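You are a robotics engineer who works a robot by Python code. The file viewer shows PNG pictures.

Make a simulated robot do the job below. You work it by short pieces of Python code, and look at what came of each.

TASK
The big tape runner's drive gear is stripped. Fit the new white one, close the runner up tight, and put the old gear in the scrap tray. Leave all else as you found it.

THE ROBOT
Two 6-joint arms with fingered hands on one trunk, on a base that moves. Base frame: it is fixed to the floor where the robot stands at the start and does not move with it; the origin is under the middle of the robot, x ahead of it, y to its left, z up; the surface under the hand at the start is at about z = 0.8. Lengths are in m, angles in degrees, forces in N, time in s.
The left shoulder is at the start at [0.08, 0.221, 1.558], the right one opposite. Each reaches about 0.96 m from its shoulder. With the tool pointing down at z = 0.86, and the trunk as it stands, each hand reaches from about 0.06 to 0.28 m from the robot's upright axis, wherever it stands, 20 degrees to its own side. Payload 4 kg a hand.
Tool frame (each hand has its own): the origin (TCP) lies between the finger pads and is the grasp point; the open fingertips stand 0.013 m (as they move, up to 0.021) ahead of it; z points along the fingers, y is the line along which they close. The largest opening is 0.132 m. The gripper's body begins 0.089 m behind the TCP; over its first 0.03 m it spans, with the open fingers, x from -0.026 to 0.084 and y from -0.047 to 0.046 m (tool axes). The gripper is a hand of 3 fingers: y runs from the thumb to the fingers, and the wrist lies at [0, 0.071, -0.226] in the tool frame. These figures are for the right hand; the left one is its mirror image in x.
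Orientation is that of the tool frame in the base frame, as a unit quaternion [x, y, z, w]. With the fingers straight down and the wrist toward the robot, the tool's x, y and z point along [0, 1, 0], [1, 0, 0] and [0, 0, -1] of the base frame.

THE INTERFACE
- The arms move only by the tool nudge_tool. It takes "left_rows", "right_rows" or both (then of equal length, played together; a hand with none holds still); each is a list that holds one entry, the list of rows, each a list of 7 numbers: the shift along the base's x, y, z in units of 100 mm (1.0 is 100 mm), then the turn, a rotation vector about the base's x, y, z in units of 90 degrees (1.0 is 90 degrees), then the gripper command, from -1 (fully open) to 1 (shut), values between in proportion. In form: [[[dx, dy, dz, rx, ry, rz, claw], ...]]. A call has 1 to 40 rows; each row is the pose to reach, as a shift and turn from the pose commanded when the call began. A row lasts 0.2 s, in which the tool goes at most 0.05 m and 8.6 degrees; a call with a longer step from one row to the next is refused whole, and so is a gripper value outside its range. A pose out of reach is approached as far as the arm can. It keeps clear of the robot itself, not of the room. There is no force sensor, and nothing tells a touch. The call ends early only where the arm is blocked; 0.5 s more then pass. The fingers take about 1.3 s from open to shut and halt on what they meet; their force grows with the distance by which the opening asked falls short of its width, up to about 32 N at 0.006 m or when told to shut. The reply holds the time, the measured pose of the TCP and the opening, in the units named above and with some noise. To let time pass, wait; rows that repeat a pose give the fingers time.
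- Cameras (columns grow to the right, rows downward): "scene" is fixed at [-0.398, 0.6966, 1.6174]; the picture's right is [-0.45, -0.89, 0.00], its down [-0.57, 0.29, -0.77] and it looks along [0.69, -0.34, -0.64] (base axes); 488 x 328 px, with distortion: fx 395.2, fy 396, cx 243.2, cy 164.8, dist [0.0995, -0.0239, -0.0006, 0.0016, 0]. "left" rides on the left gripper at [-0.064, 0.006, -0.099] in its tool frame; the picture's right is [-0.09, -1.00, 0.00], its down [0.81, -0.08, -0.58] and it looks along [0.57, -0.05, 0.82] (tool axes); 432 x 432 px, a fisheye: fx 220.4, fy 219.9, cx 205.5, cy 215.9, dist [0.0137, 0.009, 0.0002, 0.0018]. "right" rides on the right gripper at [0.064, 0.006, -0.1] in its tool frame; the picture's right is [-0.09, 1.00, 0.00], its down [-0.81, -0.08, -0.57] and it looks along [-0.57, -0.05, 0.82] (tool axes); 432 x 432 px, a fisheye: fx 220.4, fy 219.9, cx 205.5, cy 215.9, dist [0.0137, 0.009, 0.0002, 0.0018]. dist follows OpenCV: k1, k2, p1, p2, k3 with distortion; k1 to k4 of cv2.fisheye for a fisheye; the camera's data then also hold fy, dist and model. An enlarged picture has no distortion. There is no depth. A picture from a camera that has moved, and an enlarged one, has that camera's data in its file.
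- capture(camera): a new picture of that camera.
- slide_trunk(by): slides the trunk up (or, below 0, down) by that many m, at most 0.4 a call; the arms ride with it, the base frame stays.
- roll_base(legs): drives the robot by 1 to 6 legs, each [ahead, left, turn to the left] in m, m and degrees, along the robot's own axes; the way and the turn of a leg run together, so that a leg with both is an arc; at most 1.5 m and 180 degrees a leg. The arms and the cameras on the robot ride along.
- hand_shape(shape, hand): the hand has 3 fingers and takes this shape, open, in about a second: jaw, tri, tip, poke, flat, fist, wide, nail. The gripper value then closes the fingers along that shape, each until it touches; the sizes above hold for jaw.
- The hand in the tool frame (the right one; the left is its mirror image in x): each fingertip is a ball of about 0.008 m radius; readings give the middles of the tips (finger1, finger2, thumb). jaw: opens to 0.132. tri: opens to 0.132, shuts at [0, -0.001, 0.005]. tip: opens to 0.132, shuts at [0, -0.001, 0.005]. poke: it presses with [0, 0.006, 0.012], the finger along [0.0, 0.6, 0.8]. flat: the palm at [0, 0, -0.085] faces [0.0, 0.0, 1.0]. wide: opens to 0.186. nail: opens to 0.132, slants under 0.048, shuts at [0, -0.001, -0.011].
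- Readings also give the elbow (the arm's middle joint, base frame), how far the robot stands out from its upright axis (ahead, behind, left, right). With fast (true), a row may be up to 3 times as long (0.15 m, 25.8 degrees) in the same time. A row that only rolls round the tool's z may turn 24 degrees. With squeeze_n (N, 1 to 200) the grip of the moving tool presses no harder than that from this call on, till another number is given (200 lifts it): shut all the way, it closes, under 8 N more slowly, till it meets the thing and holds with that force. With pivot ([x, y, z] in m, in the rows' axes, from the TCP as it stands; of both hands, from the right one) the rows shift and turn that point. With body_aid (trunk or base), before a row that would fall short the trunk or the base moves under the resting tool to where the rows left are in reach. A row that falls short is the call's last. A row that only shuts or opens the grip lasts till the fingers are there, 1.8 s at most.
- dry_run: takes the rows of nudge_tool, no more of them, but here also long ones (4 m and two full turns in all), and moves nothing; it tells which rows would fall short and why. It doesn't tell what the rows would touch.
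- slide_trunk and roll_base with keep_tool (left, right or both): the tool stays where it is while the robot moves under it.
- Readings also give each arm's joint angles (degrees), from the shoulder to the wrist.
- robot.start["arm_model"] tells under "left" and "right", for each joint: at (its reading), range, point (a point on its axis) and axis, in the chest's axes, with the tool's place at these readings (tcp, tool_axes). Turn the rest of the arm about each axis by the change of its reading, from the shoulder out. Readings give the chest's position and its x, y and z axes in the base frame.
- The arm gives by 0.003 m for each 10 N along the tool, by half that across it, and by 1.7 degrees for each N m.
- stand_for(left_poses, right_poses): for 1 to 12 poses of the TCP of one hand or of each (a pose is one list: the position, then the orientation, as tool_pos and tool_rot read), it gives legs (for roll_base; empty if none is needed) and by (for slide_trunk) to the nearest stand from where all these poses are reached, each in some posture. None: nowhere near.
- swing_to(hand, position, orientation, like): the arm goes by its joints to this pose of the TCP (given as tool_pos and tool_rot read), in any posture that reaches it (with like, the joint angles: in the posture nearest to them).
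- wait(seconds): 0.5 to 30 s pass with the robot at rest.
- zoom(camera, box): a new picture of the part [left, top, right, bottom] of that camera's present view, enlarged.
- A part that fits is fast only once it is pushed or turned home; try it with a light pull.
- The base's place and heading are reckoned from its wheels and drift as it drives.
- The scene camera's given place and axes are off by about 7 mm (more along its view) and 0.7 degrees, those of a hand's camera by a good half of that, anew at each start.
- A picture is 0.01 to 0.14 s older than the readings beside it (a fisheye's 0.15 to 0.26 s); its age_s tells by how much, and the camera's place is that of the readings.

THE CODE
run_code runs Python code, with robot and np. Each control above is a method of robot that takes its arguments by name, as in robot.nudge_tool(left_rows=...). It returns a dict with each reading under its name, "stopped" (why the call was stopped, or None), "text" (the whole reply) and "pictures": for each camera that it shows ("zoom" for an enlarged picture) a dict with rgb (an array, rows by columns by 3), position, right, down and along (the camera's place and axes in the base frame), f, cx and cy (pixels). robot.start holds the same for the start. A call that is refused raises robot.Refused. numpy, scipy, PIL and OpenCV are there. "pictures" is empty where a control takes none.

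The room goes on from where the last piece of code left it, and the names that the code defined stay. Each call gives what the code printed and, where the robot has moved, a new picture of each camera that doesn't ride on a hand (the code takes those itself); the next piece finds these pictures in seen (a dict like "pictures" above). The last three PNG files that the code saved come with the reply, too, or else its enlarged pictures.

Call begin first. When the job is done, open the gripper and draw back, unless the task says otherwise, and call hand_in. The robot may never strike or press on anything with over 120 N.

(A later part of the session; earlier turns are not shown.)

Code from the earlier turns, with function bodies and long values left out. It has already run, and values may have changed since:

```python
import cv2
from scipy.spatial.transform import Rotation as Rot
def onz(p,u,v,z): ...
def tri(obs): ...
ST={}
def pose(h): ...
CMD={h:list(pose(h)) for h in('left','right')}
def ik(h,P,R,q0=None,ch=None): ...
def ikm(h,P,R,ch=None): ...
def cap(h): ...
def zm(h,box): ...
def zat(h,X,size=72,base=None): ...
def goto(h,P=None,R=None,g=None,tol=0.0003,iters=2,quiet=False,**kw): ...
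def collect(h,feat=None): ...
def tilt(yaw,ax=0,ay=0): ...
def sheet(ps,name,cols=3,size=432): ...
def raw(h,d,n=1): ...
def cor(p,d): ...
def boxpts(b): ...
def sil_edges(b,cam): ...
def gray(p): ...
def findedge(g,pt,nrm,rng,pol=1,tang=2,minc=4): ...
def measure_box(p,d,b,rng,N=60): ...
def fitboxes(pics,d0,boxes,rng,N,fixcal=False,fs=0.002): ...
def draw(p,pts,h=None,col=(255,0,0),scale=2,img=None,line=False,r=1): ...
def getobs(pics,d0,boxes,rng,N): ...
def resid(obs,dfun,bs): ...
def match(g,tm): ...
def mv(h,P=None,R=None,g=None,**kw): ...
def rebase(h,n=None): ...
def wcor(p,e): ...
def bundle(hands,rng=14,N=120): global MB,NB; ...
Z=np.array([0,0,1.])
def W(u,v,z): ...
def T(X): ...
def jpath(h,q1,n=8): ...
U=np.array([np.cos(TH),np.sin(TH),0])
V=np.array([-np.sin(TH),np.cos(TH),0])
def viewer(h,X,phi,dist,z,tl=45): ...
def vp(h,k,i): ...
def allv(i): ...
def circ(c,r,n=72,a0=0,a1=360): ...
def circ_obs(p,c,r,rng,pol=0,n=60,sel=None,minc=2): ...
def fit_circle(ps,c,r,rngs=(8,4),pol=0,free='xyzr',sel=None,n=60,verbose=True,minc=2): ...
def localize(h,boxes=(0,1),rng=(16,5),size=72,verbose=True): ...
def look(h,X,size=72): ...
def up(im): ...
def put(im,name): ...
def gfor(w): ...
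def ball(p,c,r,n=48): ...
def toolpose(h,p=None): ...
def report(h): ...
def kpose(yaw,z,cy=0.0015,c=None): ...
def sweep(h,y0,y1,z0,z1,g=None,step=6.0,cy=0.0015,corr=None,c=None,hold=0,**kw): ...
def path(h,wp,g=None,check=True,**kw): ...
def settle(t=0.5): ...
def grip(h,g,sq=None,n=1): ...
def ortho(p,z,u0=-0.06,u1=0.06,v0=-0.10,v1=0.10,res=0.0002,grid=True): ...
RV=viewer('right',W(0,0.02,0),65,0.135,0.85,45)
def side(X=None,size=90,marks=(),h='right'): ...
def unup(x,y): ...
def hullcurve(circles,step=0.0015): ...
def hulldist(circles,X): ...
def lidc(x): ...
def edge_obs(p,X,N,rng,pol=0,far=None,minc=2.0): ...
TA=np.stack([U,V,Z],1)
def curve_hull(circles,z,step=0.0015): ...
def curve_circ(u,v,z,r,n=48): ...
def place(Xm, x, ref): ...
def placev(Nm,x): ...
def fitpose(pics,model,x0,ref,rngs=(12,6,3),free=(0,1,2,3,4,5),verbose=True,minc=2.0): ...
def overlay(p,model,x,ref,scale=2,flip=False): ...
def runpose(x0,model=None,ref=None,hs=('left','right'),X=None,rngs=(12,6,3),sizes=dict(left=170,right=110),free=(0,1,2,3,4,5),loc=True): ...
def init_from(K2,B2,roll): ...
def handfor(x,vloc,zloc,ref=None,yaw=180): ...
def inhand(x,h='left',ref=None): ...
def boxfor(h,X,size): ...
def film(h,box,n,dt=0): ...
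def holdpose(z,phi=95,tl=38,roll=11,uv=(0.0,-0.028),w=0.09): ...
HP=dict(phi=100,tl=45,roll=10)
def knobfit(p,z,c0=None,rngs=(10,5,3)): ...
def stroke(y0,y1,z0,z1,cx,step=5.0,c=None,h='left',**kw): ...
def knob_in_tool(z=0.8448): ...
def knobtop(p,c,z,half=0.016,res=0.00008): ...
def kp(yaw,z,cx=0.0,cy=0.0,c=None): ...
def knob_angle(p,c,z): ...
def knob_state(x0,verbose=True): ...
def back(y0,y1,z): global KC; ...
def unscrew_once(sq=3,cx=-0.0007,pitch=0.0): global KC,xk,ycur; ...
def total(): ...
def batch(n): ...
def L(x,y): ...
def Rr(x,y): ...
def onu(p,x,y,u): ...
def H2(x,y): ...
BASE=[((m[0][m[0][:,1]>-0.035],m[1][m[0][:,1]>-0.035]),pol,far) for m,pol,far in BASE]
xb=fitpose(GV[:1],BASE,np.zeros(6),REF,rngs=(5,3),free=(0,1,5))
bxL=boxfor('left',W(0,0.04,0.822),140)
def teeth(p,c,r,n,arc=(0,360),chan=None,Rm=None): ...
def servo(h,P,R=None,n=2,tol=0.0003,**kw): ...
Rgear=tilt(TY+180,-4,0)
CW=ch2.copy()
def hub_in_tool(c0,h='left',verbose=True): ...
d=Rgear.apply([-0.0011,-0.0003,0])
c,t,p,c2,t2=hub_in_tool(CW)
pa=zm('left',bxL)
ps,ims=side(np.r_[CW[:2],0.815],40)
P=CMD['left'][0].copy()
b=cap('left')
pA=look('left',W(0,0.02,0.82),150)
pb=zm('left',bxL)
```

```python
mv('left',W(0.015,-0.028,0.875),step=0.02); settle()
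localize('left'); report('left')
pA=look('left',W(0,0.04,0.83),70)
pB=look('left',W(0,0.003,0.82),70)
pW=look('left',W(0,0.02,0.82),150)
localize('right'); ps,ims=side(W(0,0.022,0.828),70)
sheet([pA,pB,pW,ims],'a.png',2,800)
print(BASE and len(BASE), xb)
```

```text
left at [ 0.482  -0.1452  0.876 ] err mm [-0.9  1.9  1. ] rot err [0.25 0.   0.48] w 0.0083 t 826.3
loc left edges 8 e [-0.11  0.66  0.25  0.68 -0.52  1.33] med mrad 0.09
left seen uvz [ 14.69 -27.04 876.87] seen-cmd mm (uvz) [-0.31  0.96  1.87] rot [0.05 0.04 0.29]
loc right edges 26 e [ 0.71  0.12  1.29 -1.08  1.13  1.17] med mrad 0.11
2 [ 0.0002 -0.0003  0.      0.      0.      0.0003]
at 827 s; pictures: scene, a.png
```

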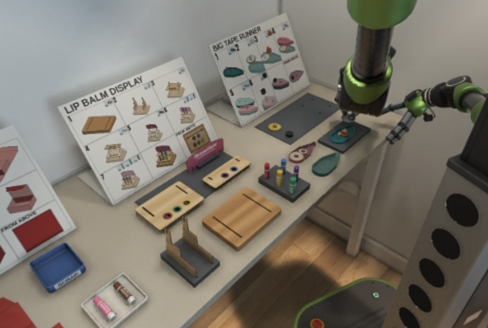

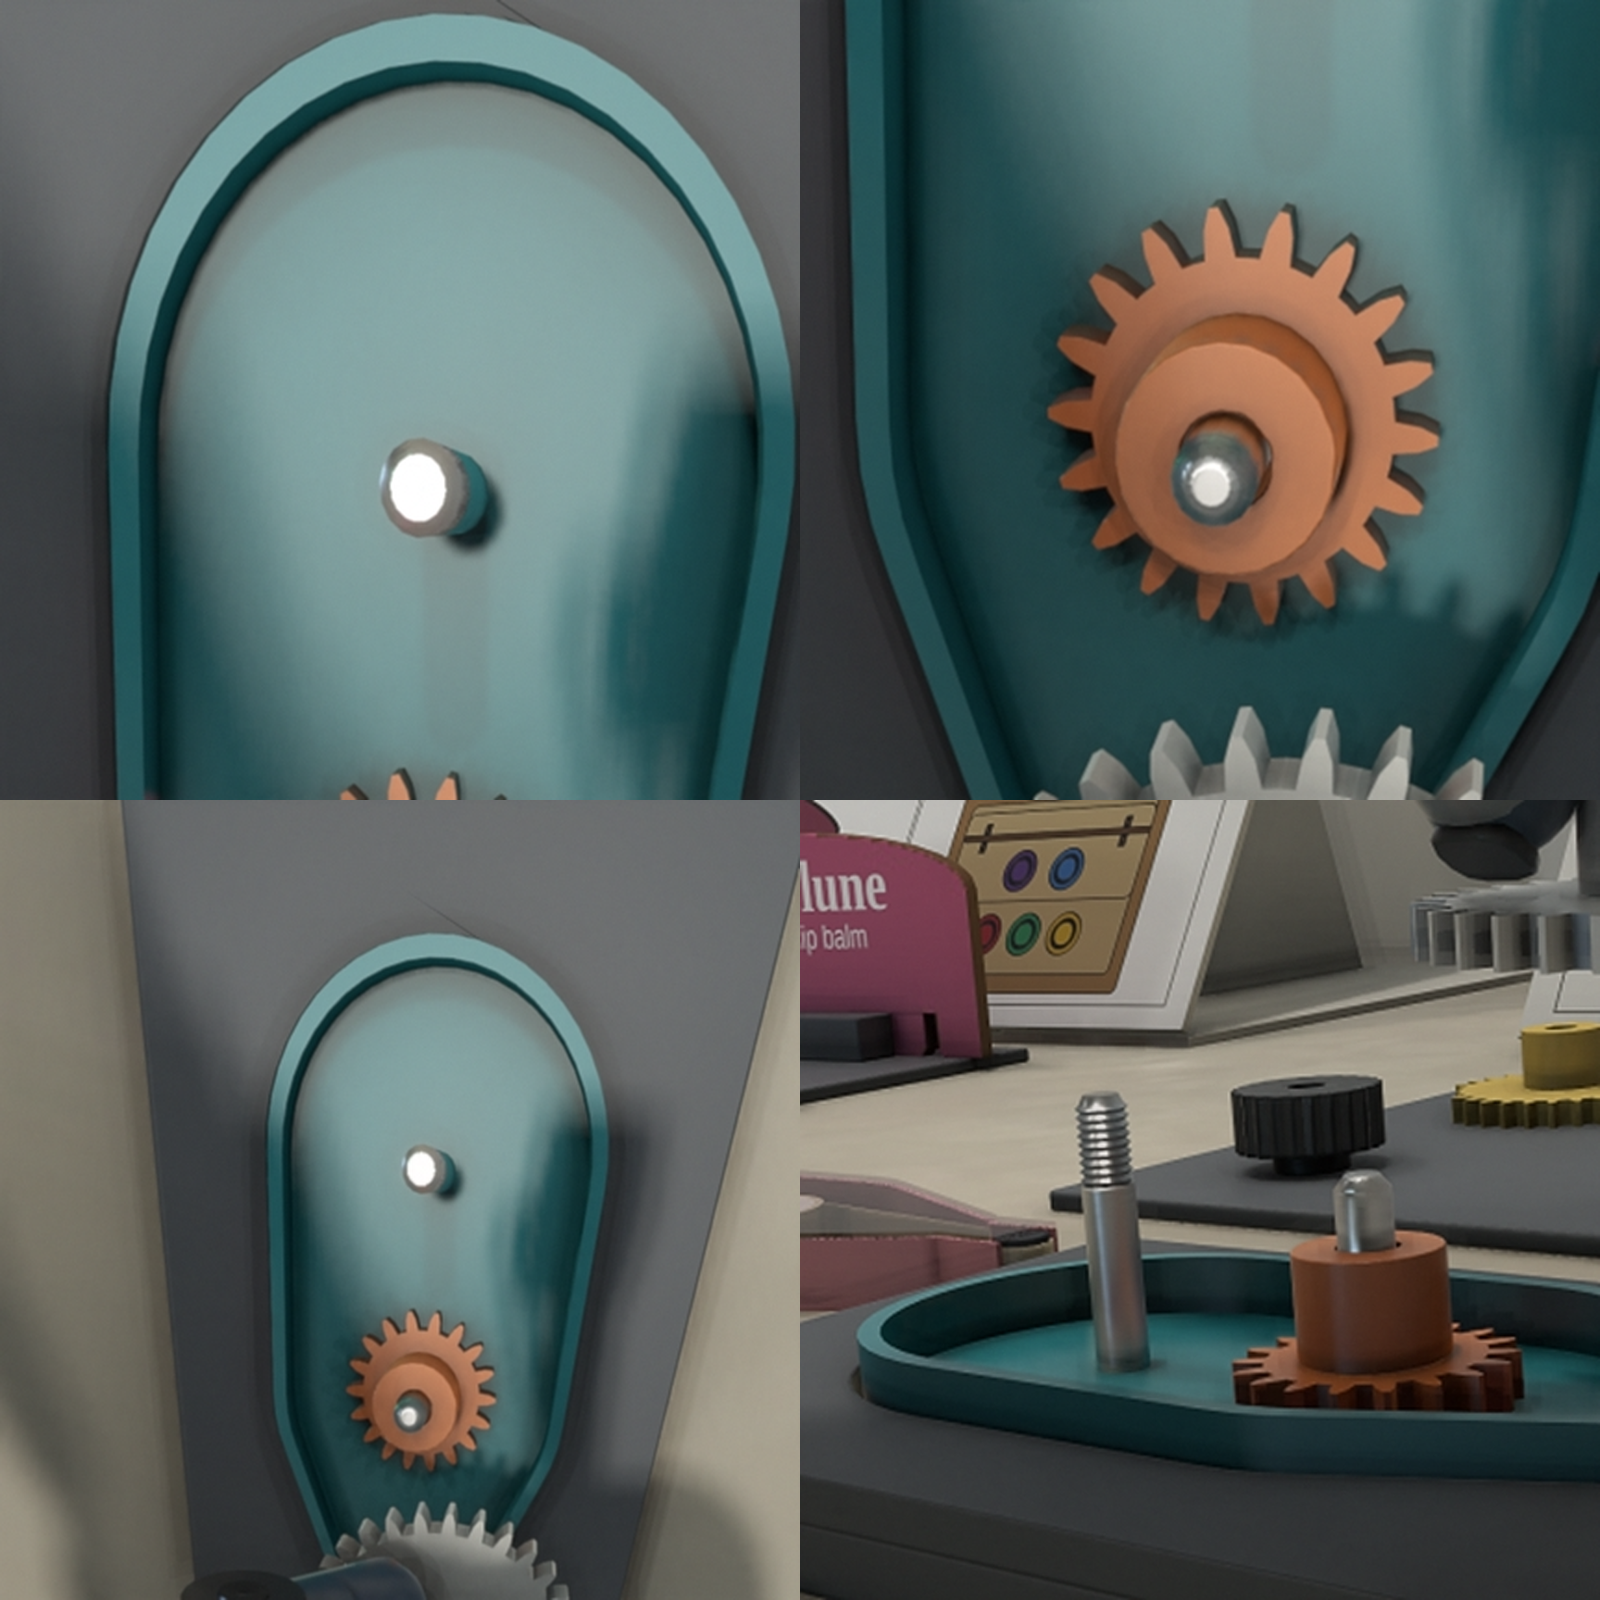

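```python
cA,rA=fit_circle([pA],np.ravel(onz(pA,418*432/800,487*432/800,0.840)),0.0018,rngs=(6,3),free='xyr')
print('tri',T(np.ravel(tri([(pA,(418*432/800,487*432/800)),(ps,unup((1103-800)*864/800,(1094-800)*864/800))]))) if False else '')
cO,rO=fit_circle([pB],np.ravel(onz(pB,(1225-800)*432/800,459*432/800,0.8263)),0.0078,rngs=(8,4,3),free='xyr')
cOd=np.r_[cO[:2],0.8145]
to=teeth(pB,cOd,0.0135,19,chan=[1,0,-1]); print('orange',to)
im=draw(pB,circ(cO,rO),line=True); im=draw(pB,circ(cOd,0.0155),img=im,line=True,col=(0,255,0))
a=np.radians(to[0]+np.arange(19)*360/19); im=draw(pB,cOd+0.0135*(np.outer(np.cos(a),U)+np.outer(np.sin(a),V)),img=im,col=(0,0,255),r=2)
# white gear in hand
P,R=toolpose('left'); c0=P+R.apply([-0.0003,0.0025,0.006])
pG=look('left',c0,110)
cG,rG=fit_circle([pG],c0,0.00333,rngs=(14,6,3),free='xyr'); tG=R.inv().apply(cG-P); print('in tool',tG*1000)
cGd=cG-[0,0,0.0118]
tw=teeth(pG,cGd,0.022,30,arc=(20,125)); print('white',tw)
im2=draw(pG,circ(cG,rG),line=True); im2=draw(pG,circ(cG,0.00783),img=im2,line=True); im2=draw(pG,circ(cGd,0.024),img=im2,line=True); im2=draw(pG,circ(cGd,0.0206),img=im2,line=True,col=(0,255,0))
a=np.radians(tw[0]+np.arange(30)*12); im2=draw(pG,cGd+0.022*(np.outer(np.cos(a),U)+np.outer(np.sin(a),V)),img=im2,col=(0,0,255),r=2)
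im3=up(draw(ps,circ(cA,rA),line=True))
sheet([im,im2,im3],'a.png',3,700)
```

```text
circle [ 0.4455 -0.0882  0.84  ] uv [  0.7   40.29 840.  ] r 2.01 n 60 med 0.005
tri 
circle [ 0.4583 -0.1221  0.8263] uv [  0.76   4.03 826.3 ] r 7.78 n 57 med 0.018
orange (np.float64(2.454154103456722), np.float64(2.2), 18)
circle [ 0.4787 -0.1478  0.8711] uv [ 10.8  -27.22 871.06] r 3.28 n 60 med 0.012
in tool [0.1655 3.4744 6.068 ]
white (np.float64(5.927684417158138), np.float64(17.0), 30)
at 827 s; pictures: none, as the robot has not moved
```

View a.png

```text
The path a.png is not an absolute path, it should start with `/`. Maybe you meant /a.png?
```

```python
sheet([im,im2,im3],'b.png',3,700)
import os; print(os.getcwd())
```

```text
/workdir/runs/start0
at 827 s; pictures: none, as the robot has not moved
```

```python
sheet([im,im2,im3],'c.png',3,600)
```

```text
at 827 s; pictures: c.png
```

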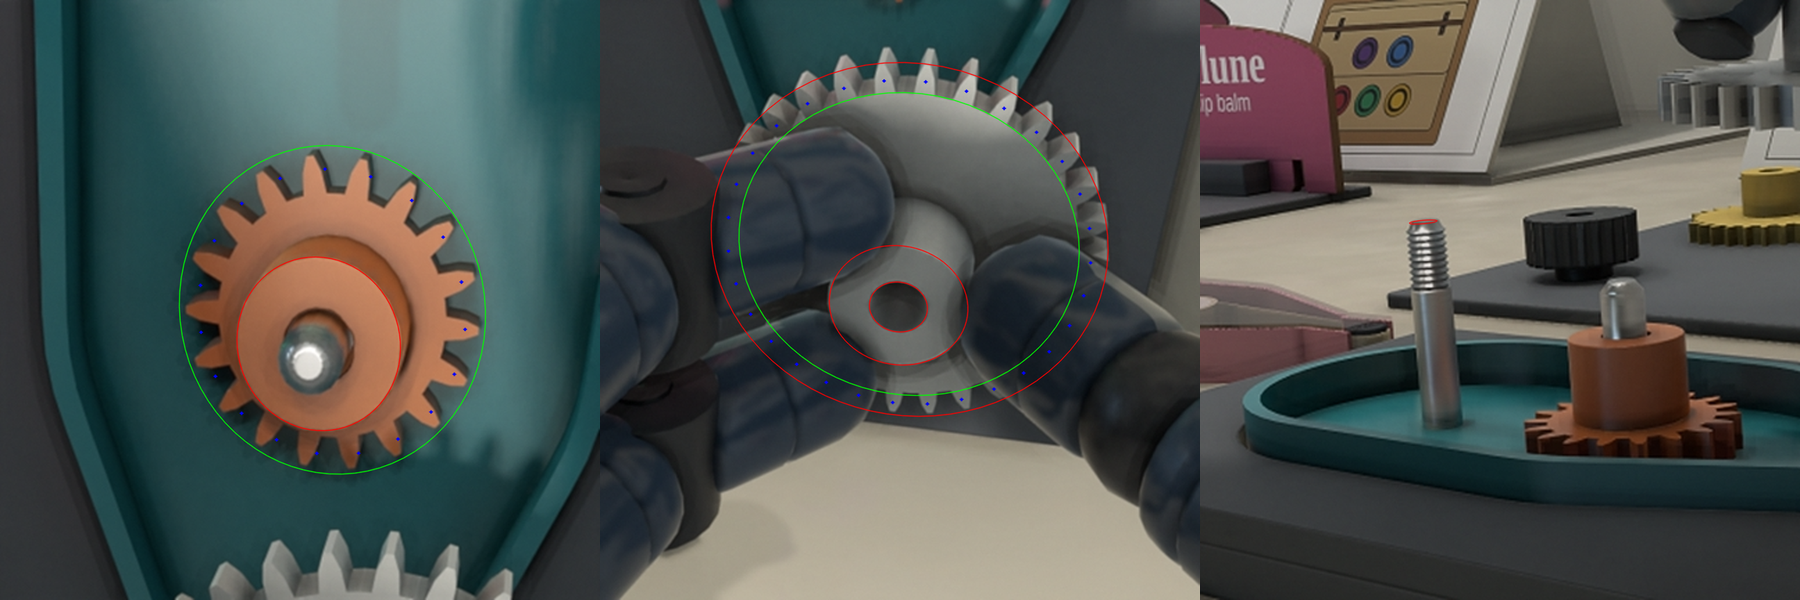

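```python
to=teeth(pB,cOd,0.0135,18,chan=[1,0,-1]); print('orange',to)
def mesh_err(thw,tho,cw,co):
    d=T(co)-T(cw); aw=np.degrees(np.arctan2(d[1],d[0])); ao=aw+180
    gw=((thw-aw+6)%12)-6           # nearest white tooth, ccw from the line of centres
    go=((tho+10-ao+10)%20)-10      # nearest orange gap, ccw from the line of centres
    want=-go*18/30
    e=((want-gw+6)%12)-6
    return e,gw,go,want
print(mesh_err(tw[0],to[0],cA,cO), 'old gear',mesh_err(3.76,to[0],cA,cO))
print('centre distance',np.linalg.norm((cA-cO)[:2]))
```

```text
orange (np.float64(2.637024529882753), np.float64(28.8), 18)
(np.float64(-1.3720233998949594), np.float64(-0.1584879173373821), np.float64(2.550852195387236), np.float64(-1.5305113172323417)) old gear (np.float64(0.7956610172631686), np.float64(-2.32617233449551), np.float64(2.550852195387236), np.float64(-1.5305113172323417))
centre distance 0.036265461903527876
at 827 s; pictures: none, as the robot has not moved
```

```python
Rg2=Rot.from_euler('z',-1.37,degrees=True)*Rgear
def gear_now(verbose=True):
    localize('left',verbose=False); P,R=toolpose('left'); c0=P+R.apply(tG)
    pG=look('left',c0,110)
    c,r=fit_circle([pG],c0,0.00333,rngs=(8,4),free='xy',verbose=False)
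    cd=c-[0,0,0.0118]; tw=teeth(pG,cd,0.022,30,arc=(20,125))
    if verbose: print('hub top uvz',(T(c)*1000).round(2),'in tool',(R.inv().apply(c-P)*1000).round(2),'phase',round(tw[0],2),'mesh',round(mesh_err(tw[0],to[0],cA,cO)[0],2),'hand err',((P-CMD['left'][0])@TA*1000).round(2))
    im=draw(pG,circ(c,0.00333),line=True); im=draw(pG,circ(cd,0.024),img=im,line=True); im=draw(pG,circ(cd,0.0206),img=im,line=True,col=(0,255,0))
    return c,im
def gear_side(c):
    localize('right',verbose=False); p=look('right',np.r_[cA[:2],c[2]-0.014],64)
    im=draw(p,circ(c-[0,0,0.0118],0.024),line=True); im=draw(p,circ(c-[0,0,0.0168],0.024),img=im,line=True); im=draw(p,circ(c,0.00783),img=im,line=True); im=draw(p,circ(cA,0.002),img=im,line=True,col=(0,255,0))
    return p,up(im)
Pt=np.r_[cA[:2],0.860]-Rg2.apply(tG)
mv('left',np.r_[Pt[:2],0.875]-U*0.0005-V*0.0005,Rg2,step=0.02,quiet=True)
mv('left',Pt-U*0.0005-V*0.0005-Z*0.0015,step=0.005); settle()
c,imA=gear_now()
d=np.r_[cA[:2],0.860]-c; mv('left',CMD['left'][0]+d,n=1,quiet=True,check=False); settle()
c,imA=gear_now(); ps,imB=gear_side(c)
sheet([imA,imB],'a.png',2,864)
```

```text
left at [ 0.4497 -0.0877  0.866 ] err mm [ 0.9 -0.3  1.7] rot err [0.1  0.05 0.2 ] w 0.0083 t 828.9
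hub top uvz [  0.67  38.75 859.53] in tool [0.1  3.51 6.07] phase 4.56 mesh -0.0 hand err [ 0.51 -1.11  1.03]
hub top uvz [  1.32  40.61 859.87] in tool [0.09 3.56 6.07] phase 4.54 mesh 0.01 hand err [ 1.18 -0.79  0.89]
at 830 s; pictures: scene, a.png
```

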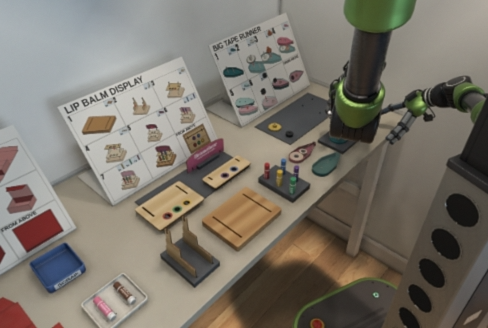

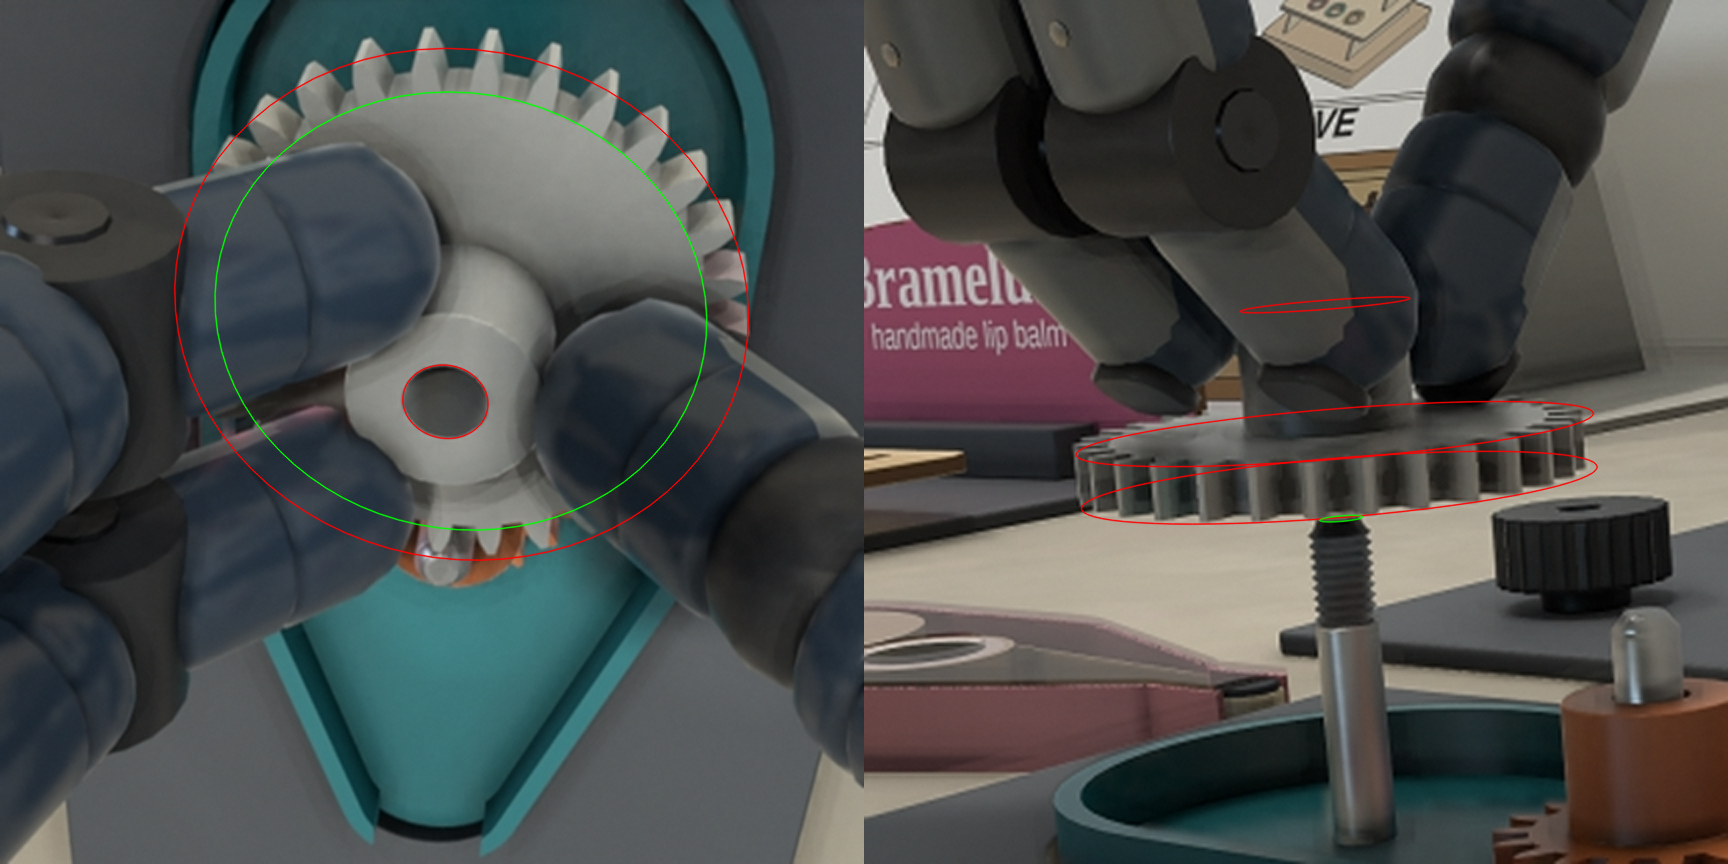

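```python
mv('left',CMD['left'][0]-V*0.00035,n=1,quiet=True,check=False)
mv('left',CMD['left'][0]-Z*0.0055,step=0.001,quiet=True); settle()
c,imA=gear_now(); ps,imB=gear_side(c)
print(ST['left_grip_width'],ST['left_fingertips'])
sheet([imA,imB],'a.png',2,864)
```

```text
hub top uvz [  1.71  40.43 855.63] in tool [0.26 3.48 6.07] phase 5.2 mesh -0.65 hand err [ 1.49 -0.46  2.15]
0.0084 [[-0.0121, 0.013, 0.0052], [0.0122, 0.014, 0.0048], [-0.0001, -0.0121, 0.0039]]
at 833 s; pictures: scene, a.png
```

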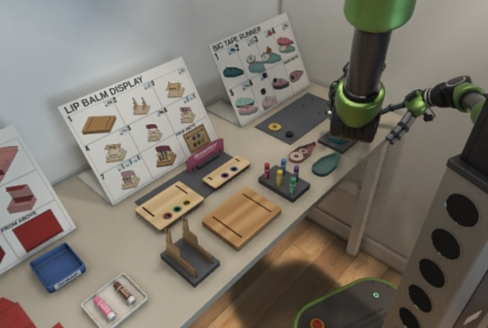

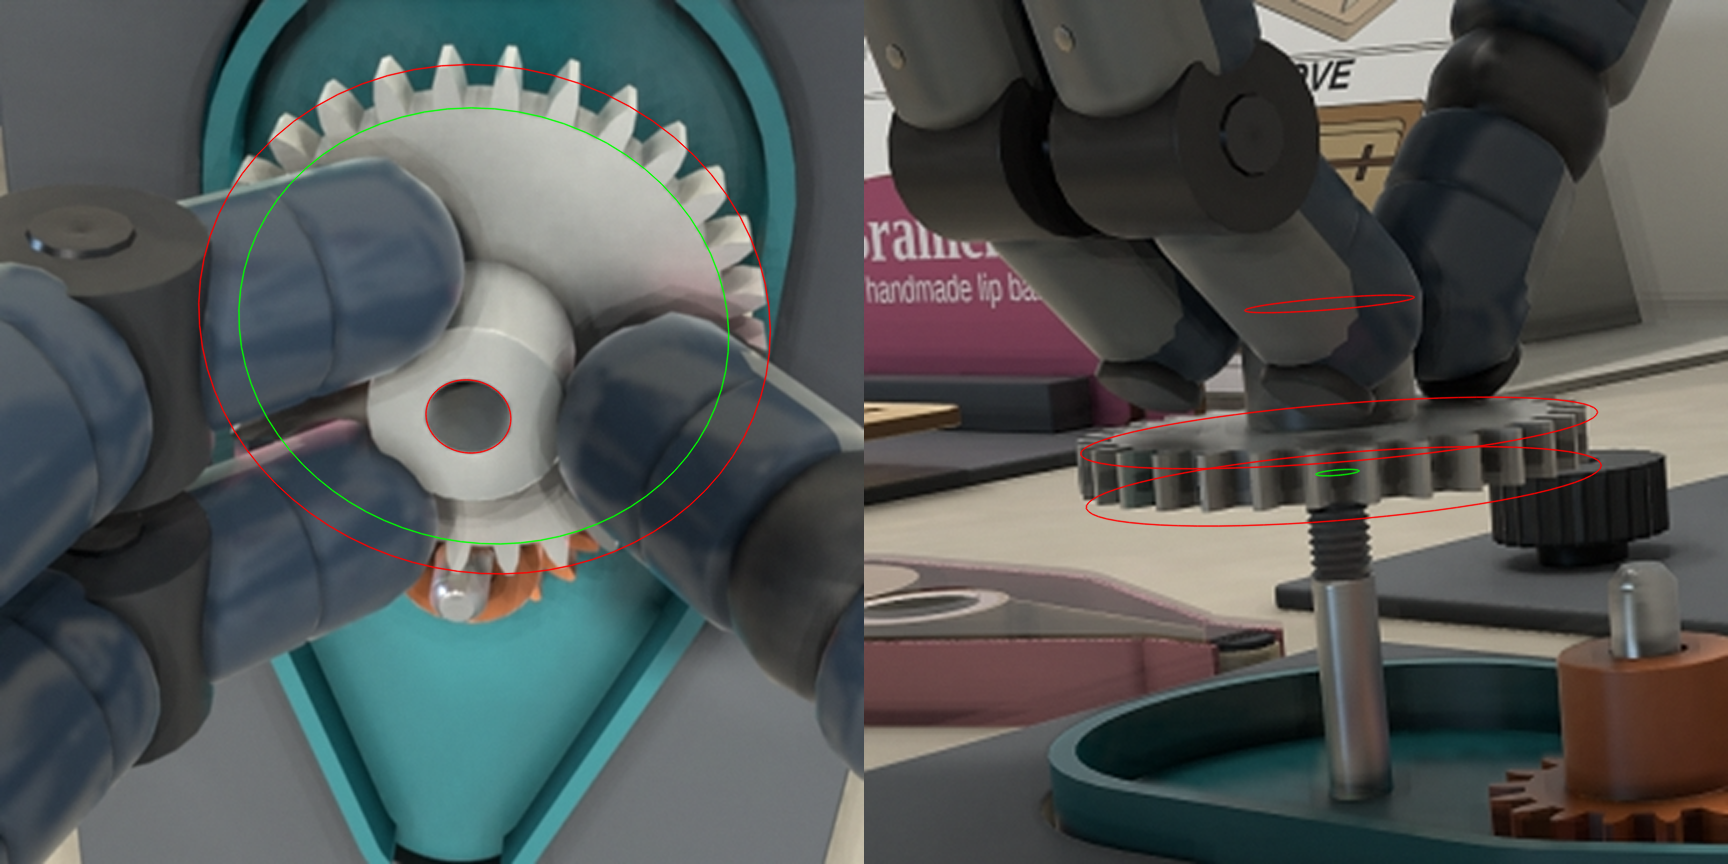

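```python
mv('left',CMD['left'][0]+Z*0.002,step=0.001,quiet=True); settle()
c,imA=gear_now(); ps,imB=gear_side(c)
print(ST['left_grip_width'],ST['left_fingertips'])
sheet([imA,imB],'a.png',2,864)
```

```text
hub top uvz [  1.56  40.25 856.96] in tool [0.13 3.51 6.07] phase 4.57 mesh -0.02 hand err [ 1.36 -0.76  1.49]
0.0083 [[-0.0121, 0.013, 0.0052], [0.0122, 0.014, 0.0048], [-0.0001, -0.0121, 0.0039]]
at 834 s; pictures: scene, a.png
```

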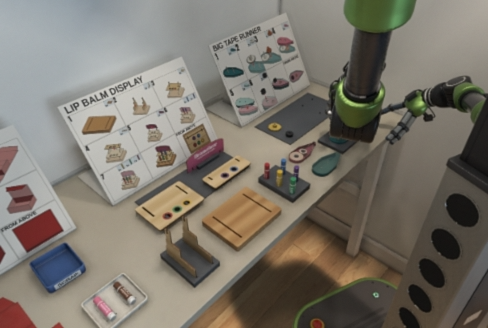

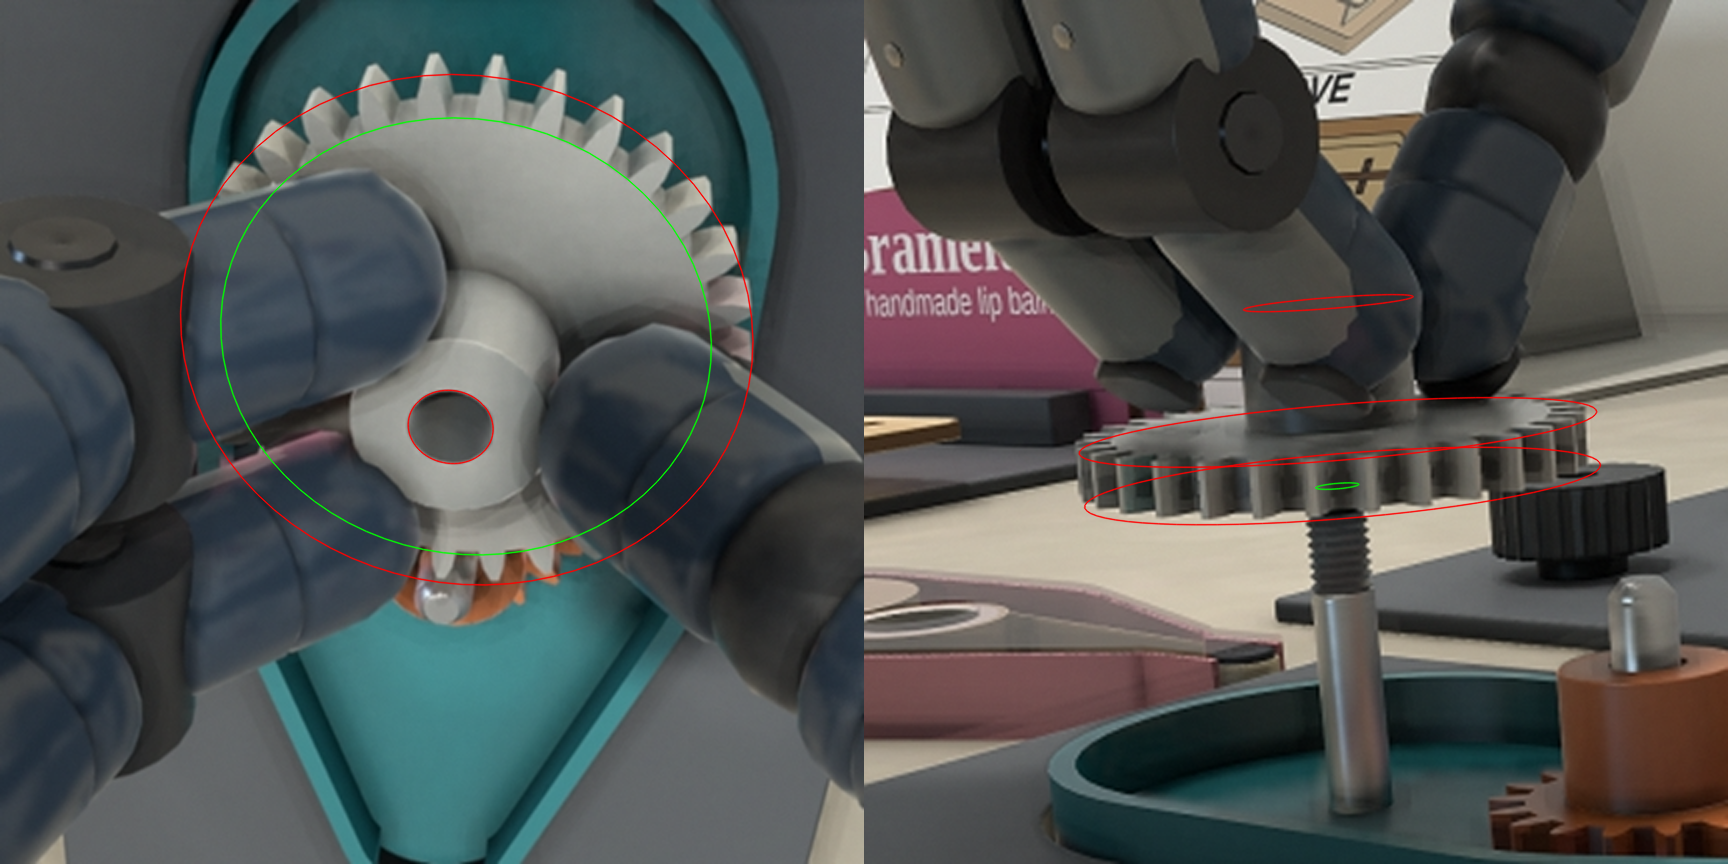

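```python
ps1=ps
mv('left',CMD['left'][0]+Z*0.001,n=1,quiet=True)
RV2=viewer('right',cA,112,0.125,0.85)
print(RV2[0],T(RV2[0]))
mv('right',(RV[0]+RV2[0])/2+[0,-0.01,0.015],viewer('right',cA,88,0.125,0.85)[1],quiet=True)
mv('right',*RV2); settle()
c,imA=gear_now(); ps2,imB=gear_side(c)
sheet([up(cap('right')),imB],'a.png',2,864)
```

```text
[ 0.4923 -0.2041  0.85  ] [ 0.0037 -0.0847  0.85  ]
STOPPED stopped in row 4 (right hand): the arm was blocked; the commanded pose is now the measured one ['stopped in row 4 (right hand): the arm was blocked; the commanded pose is now the measured one']
right at [ 0.4623 -0.2184  0.8575] err mm [-30.  -14.3   7.5] rot err [  0.06   0.18 -14.12] w 0.132 t 836.9
hub top uvz [  1.56  40.74 858.28] in tool [0.13 3.51 6.07] phase 4.67 mesh -0.11 hand err [ 1.37 -0.27  1.81]
at 837 s; pictures: scene, a.png
```

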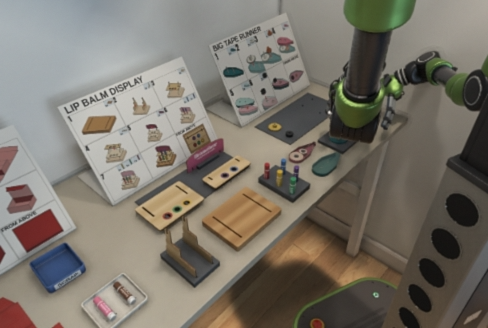

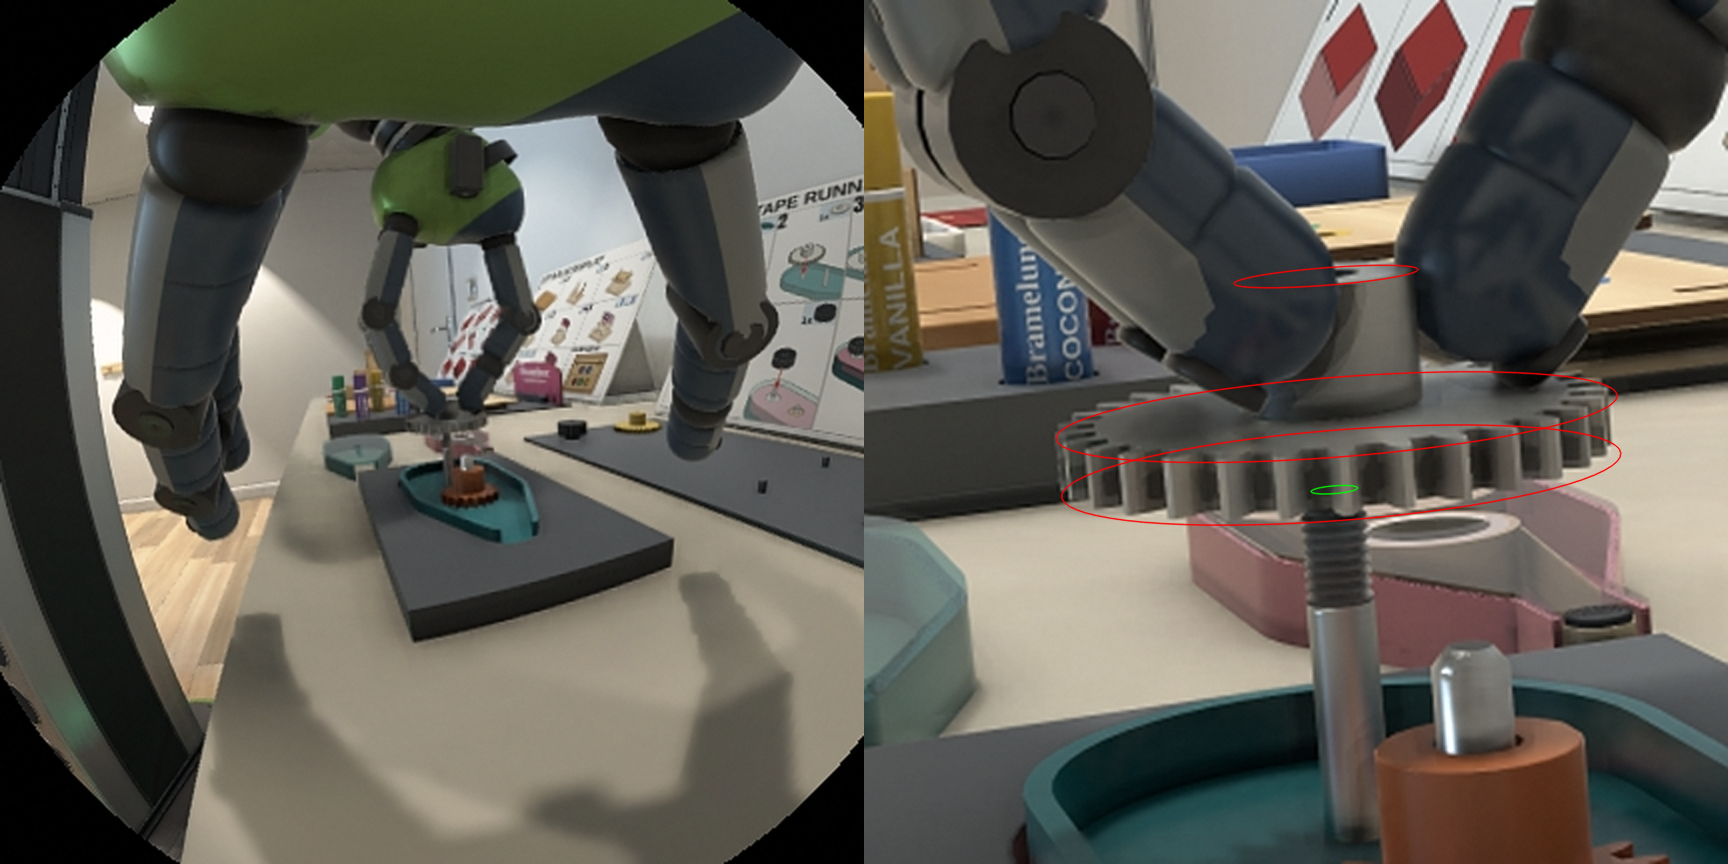

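```python
P,R=pose('right'); print('wrist uvz',T(P+R.apply([0,0.071,-0.226])),'elbow',T(np.array(ST['right_elbow'])),ST['right_joint angles'])
RV3=viewer('right',cA,95,0.118,0.853)
print('new wrist',T(RV3[0]+RV3[1].apply([0,0.071,-0.226])), 'hold wrist',T(holdpose(0.829,**HP)[0]+holdpose(0.829,**HP)[1].apply([0,0.071,-0.226])),'blocked target',T(RV2[0]+RV2[1].apply([0,0.071,-0.226])))
mv('right',*RV3,step=0.006,astep=2)
mv('left',CMD['left'][0]-U*0.0006-V*0.0002,n=1,quiet=True,check=False); settle()
c,imA=gear_now(); ps2,imB=gear_side(c)
sheet([imA,imB],'a.png',2,864)
```

```text
wrist uvz [-0.1334 -0.228   1.0173] elbow [-0.361   0.0142  1.1154] [26.3, 0.4, 0.0, 79.7, 58.6, -71.5, 147.3]
new wrist [-0.1426 -0.2081  1.0128] hold wrist [-0.1223 -0.1643  1.0109] blocked target [-0.0635 -0.2461  1.0098]
right at [ 0.4554 -0.2048  0.8538] err mm [-0.4  1.   0.8] rot err [-0.24 -0.19  0.1 ] w 0.132 t 838.4
hub top uvz [ -0.05  40.47 858.63] in tool [0.13 3.52 6.07] phase 4.5 mesh 0.06 hand err [ 0.36 -0.35  2.15]
at 839 s; pictures: scene, a.png
```

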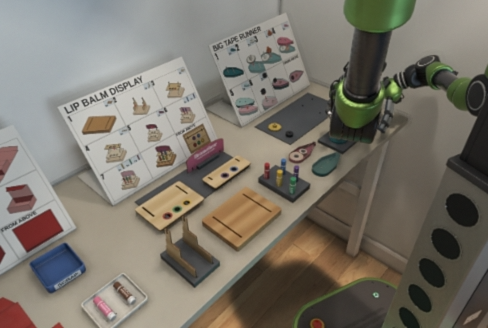

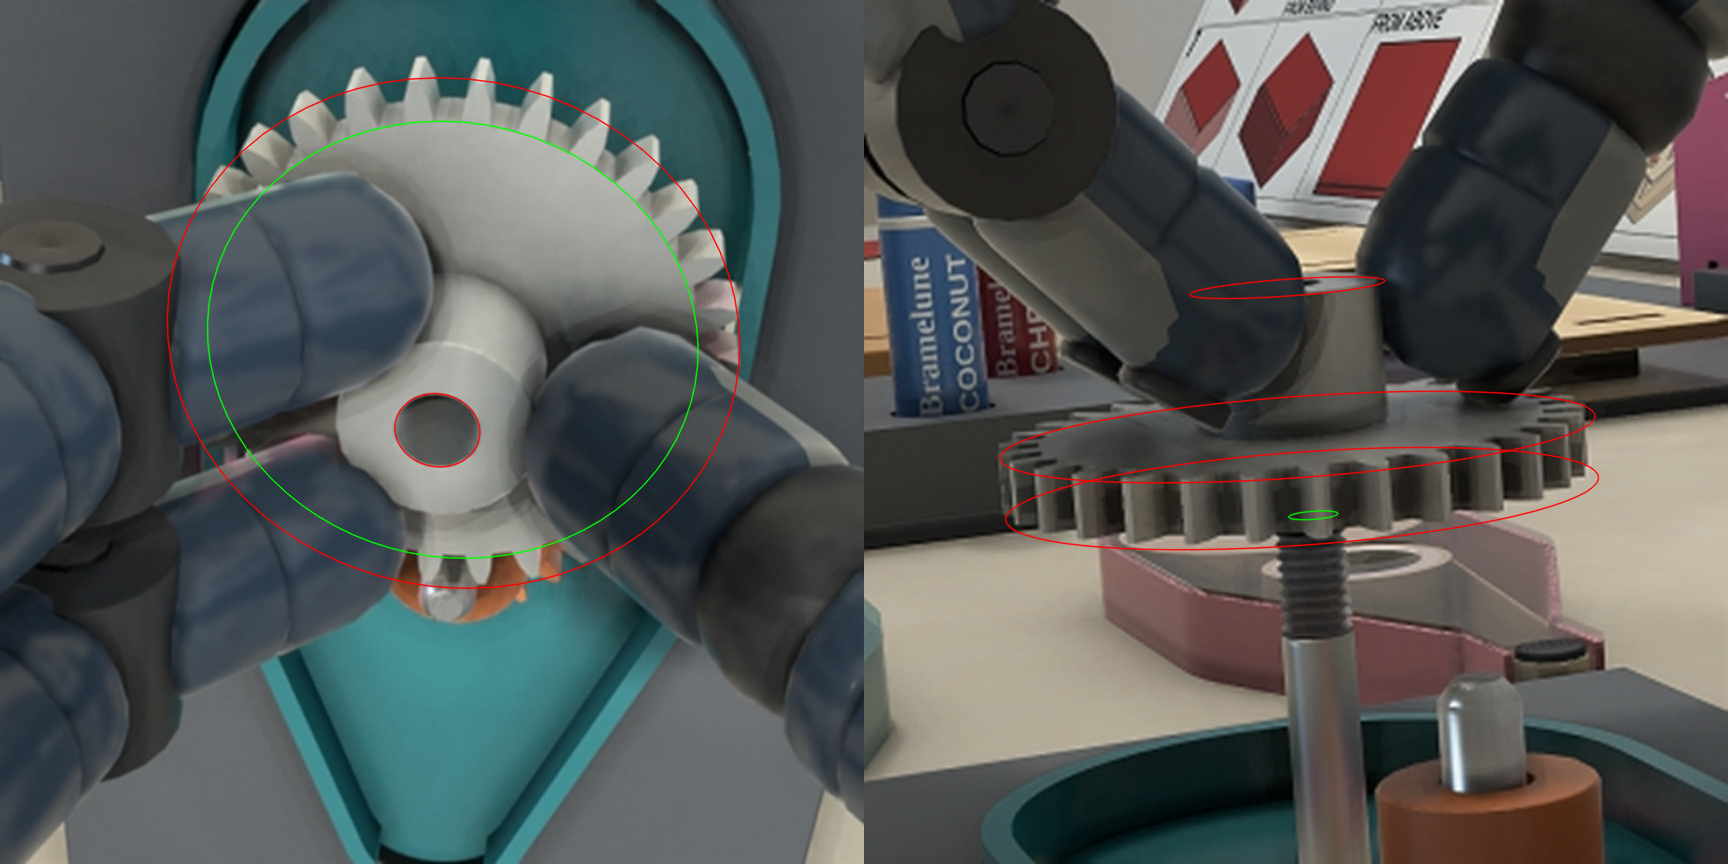

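```python
for i in range(4):
    d=(np.r_[cA[:2],0]+U*0.00015+V*0.0001-np.r_[c[:2],0])
    if np.linalg.norm(d)<0.00022: break
    mv('left',CMD['left'][0]+0.7*d,n=1,quiet=True,check=False); settle()
    print('moved',(0.7*d@TA*1000).round(2))
    c,imA=gear_now()
ps2,imB=gear_side(c)
sheet([imA,imB],'a.png',2,864)
```

```text
moved [ 0.63 -0.05  0.  ]
hub top uvz [  1.55  40.57 857.99] in tool [0.14 3.5  6.07] phase 4.55 mesh 0.01 hand err [ 1.31 -0.17  1.52]
moved [-0.49 -0.13  0.  ]
hub top uvz [  1.43  40.18 858.3 ] in tool [0.16 3.49 6.07] phase 4.55 mesh 0.0 hand err [ 1.68 -0.43  1.82]
moved [-0.41  0.15  0.  ]
hub top uvz [  0.58  40.54 858.61] in tool [0.13 3.51 6.07] phase 4.53 mesh 0.03 hand err [ 1.25 -0.24  2.13]
moved [ 0.19 -0.1   0.  ]
hub top uvz [  0.59  40.57 858.61] in tool [0.12 3.52 6.07] phase 4.54 mesh 0.02 hand err [ 1.08 -0.13  2.13]
at 843 s; pictures: scene, a.png
```

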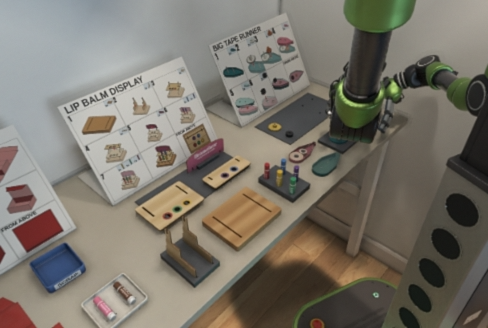

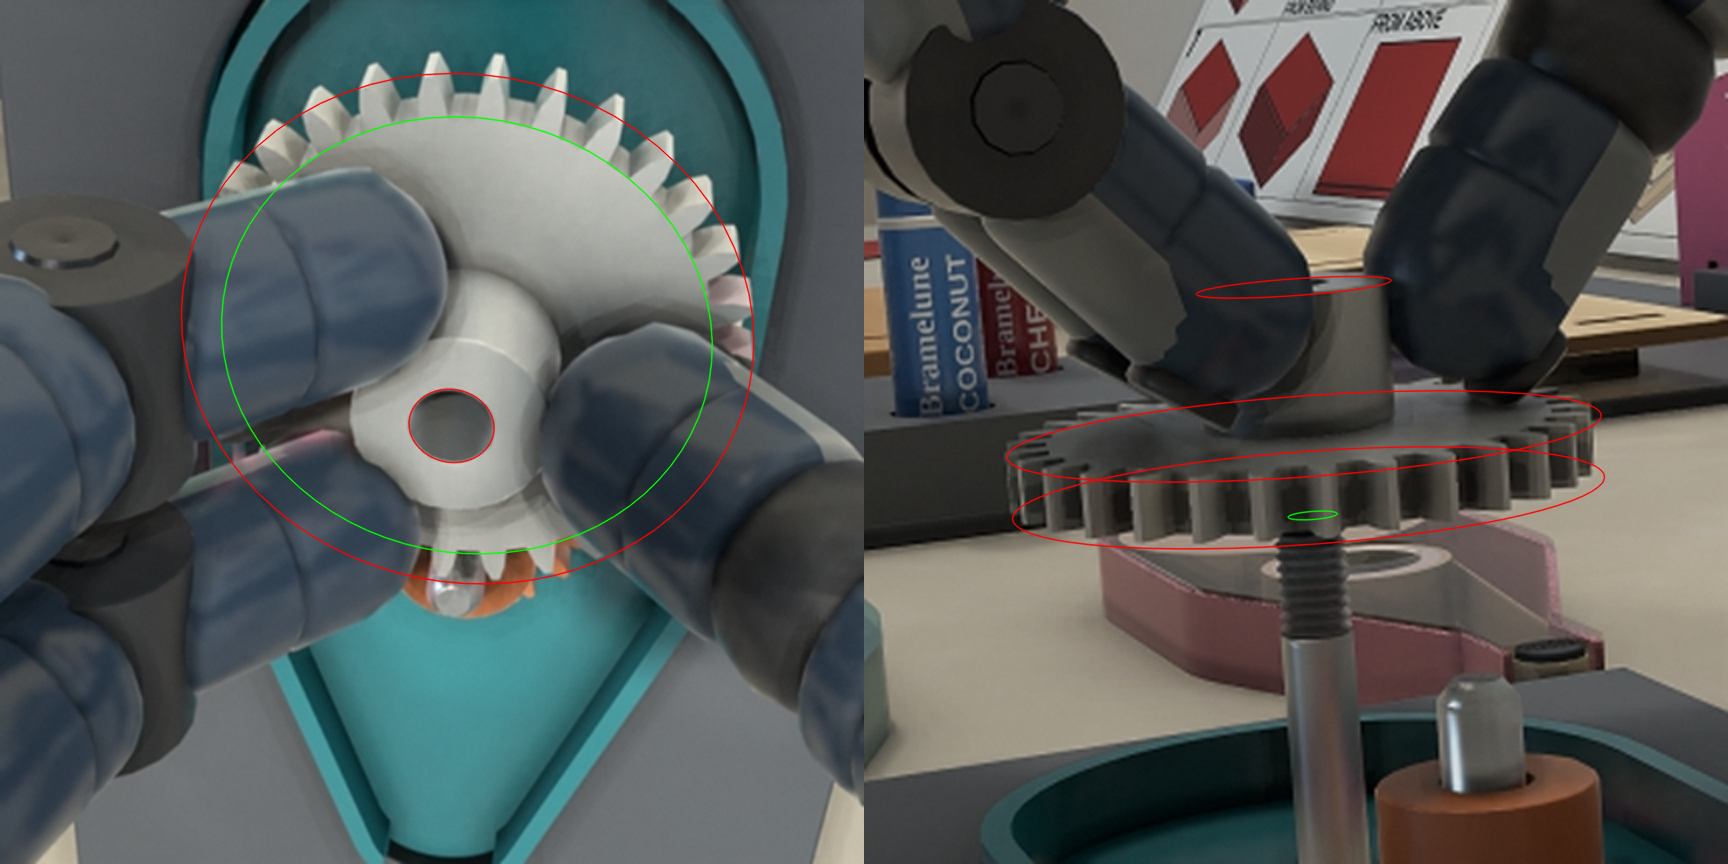

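```python
mv('left',CMD['left'][0]-Z*0.004,step=0.0007,quiet=True,check=False); settle()
c,imA=gear_now(); ps2,imB=gear_side(c)
sheet([imA,imB],'a.png',2,864)
```

```text
hub top uvz [  1.01  40.1  855.27] in tool [0.15 3.49 6.07] phase 4.56 mesh -0.01 hand err [ 1.48 -0.55  2.8 ]
at 845 s; pictures: scene, a.png
```

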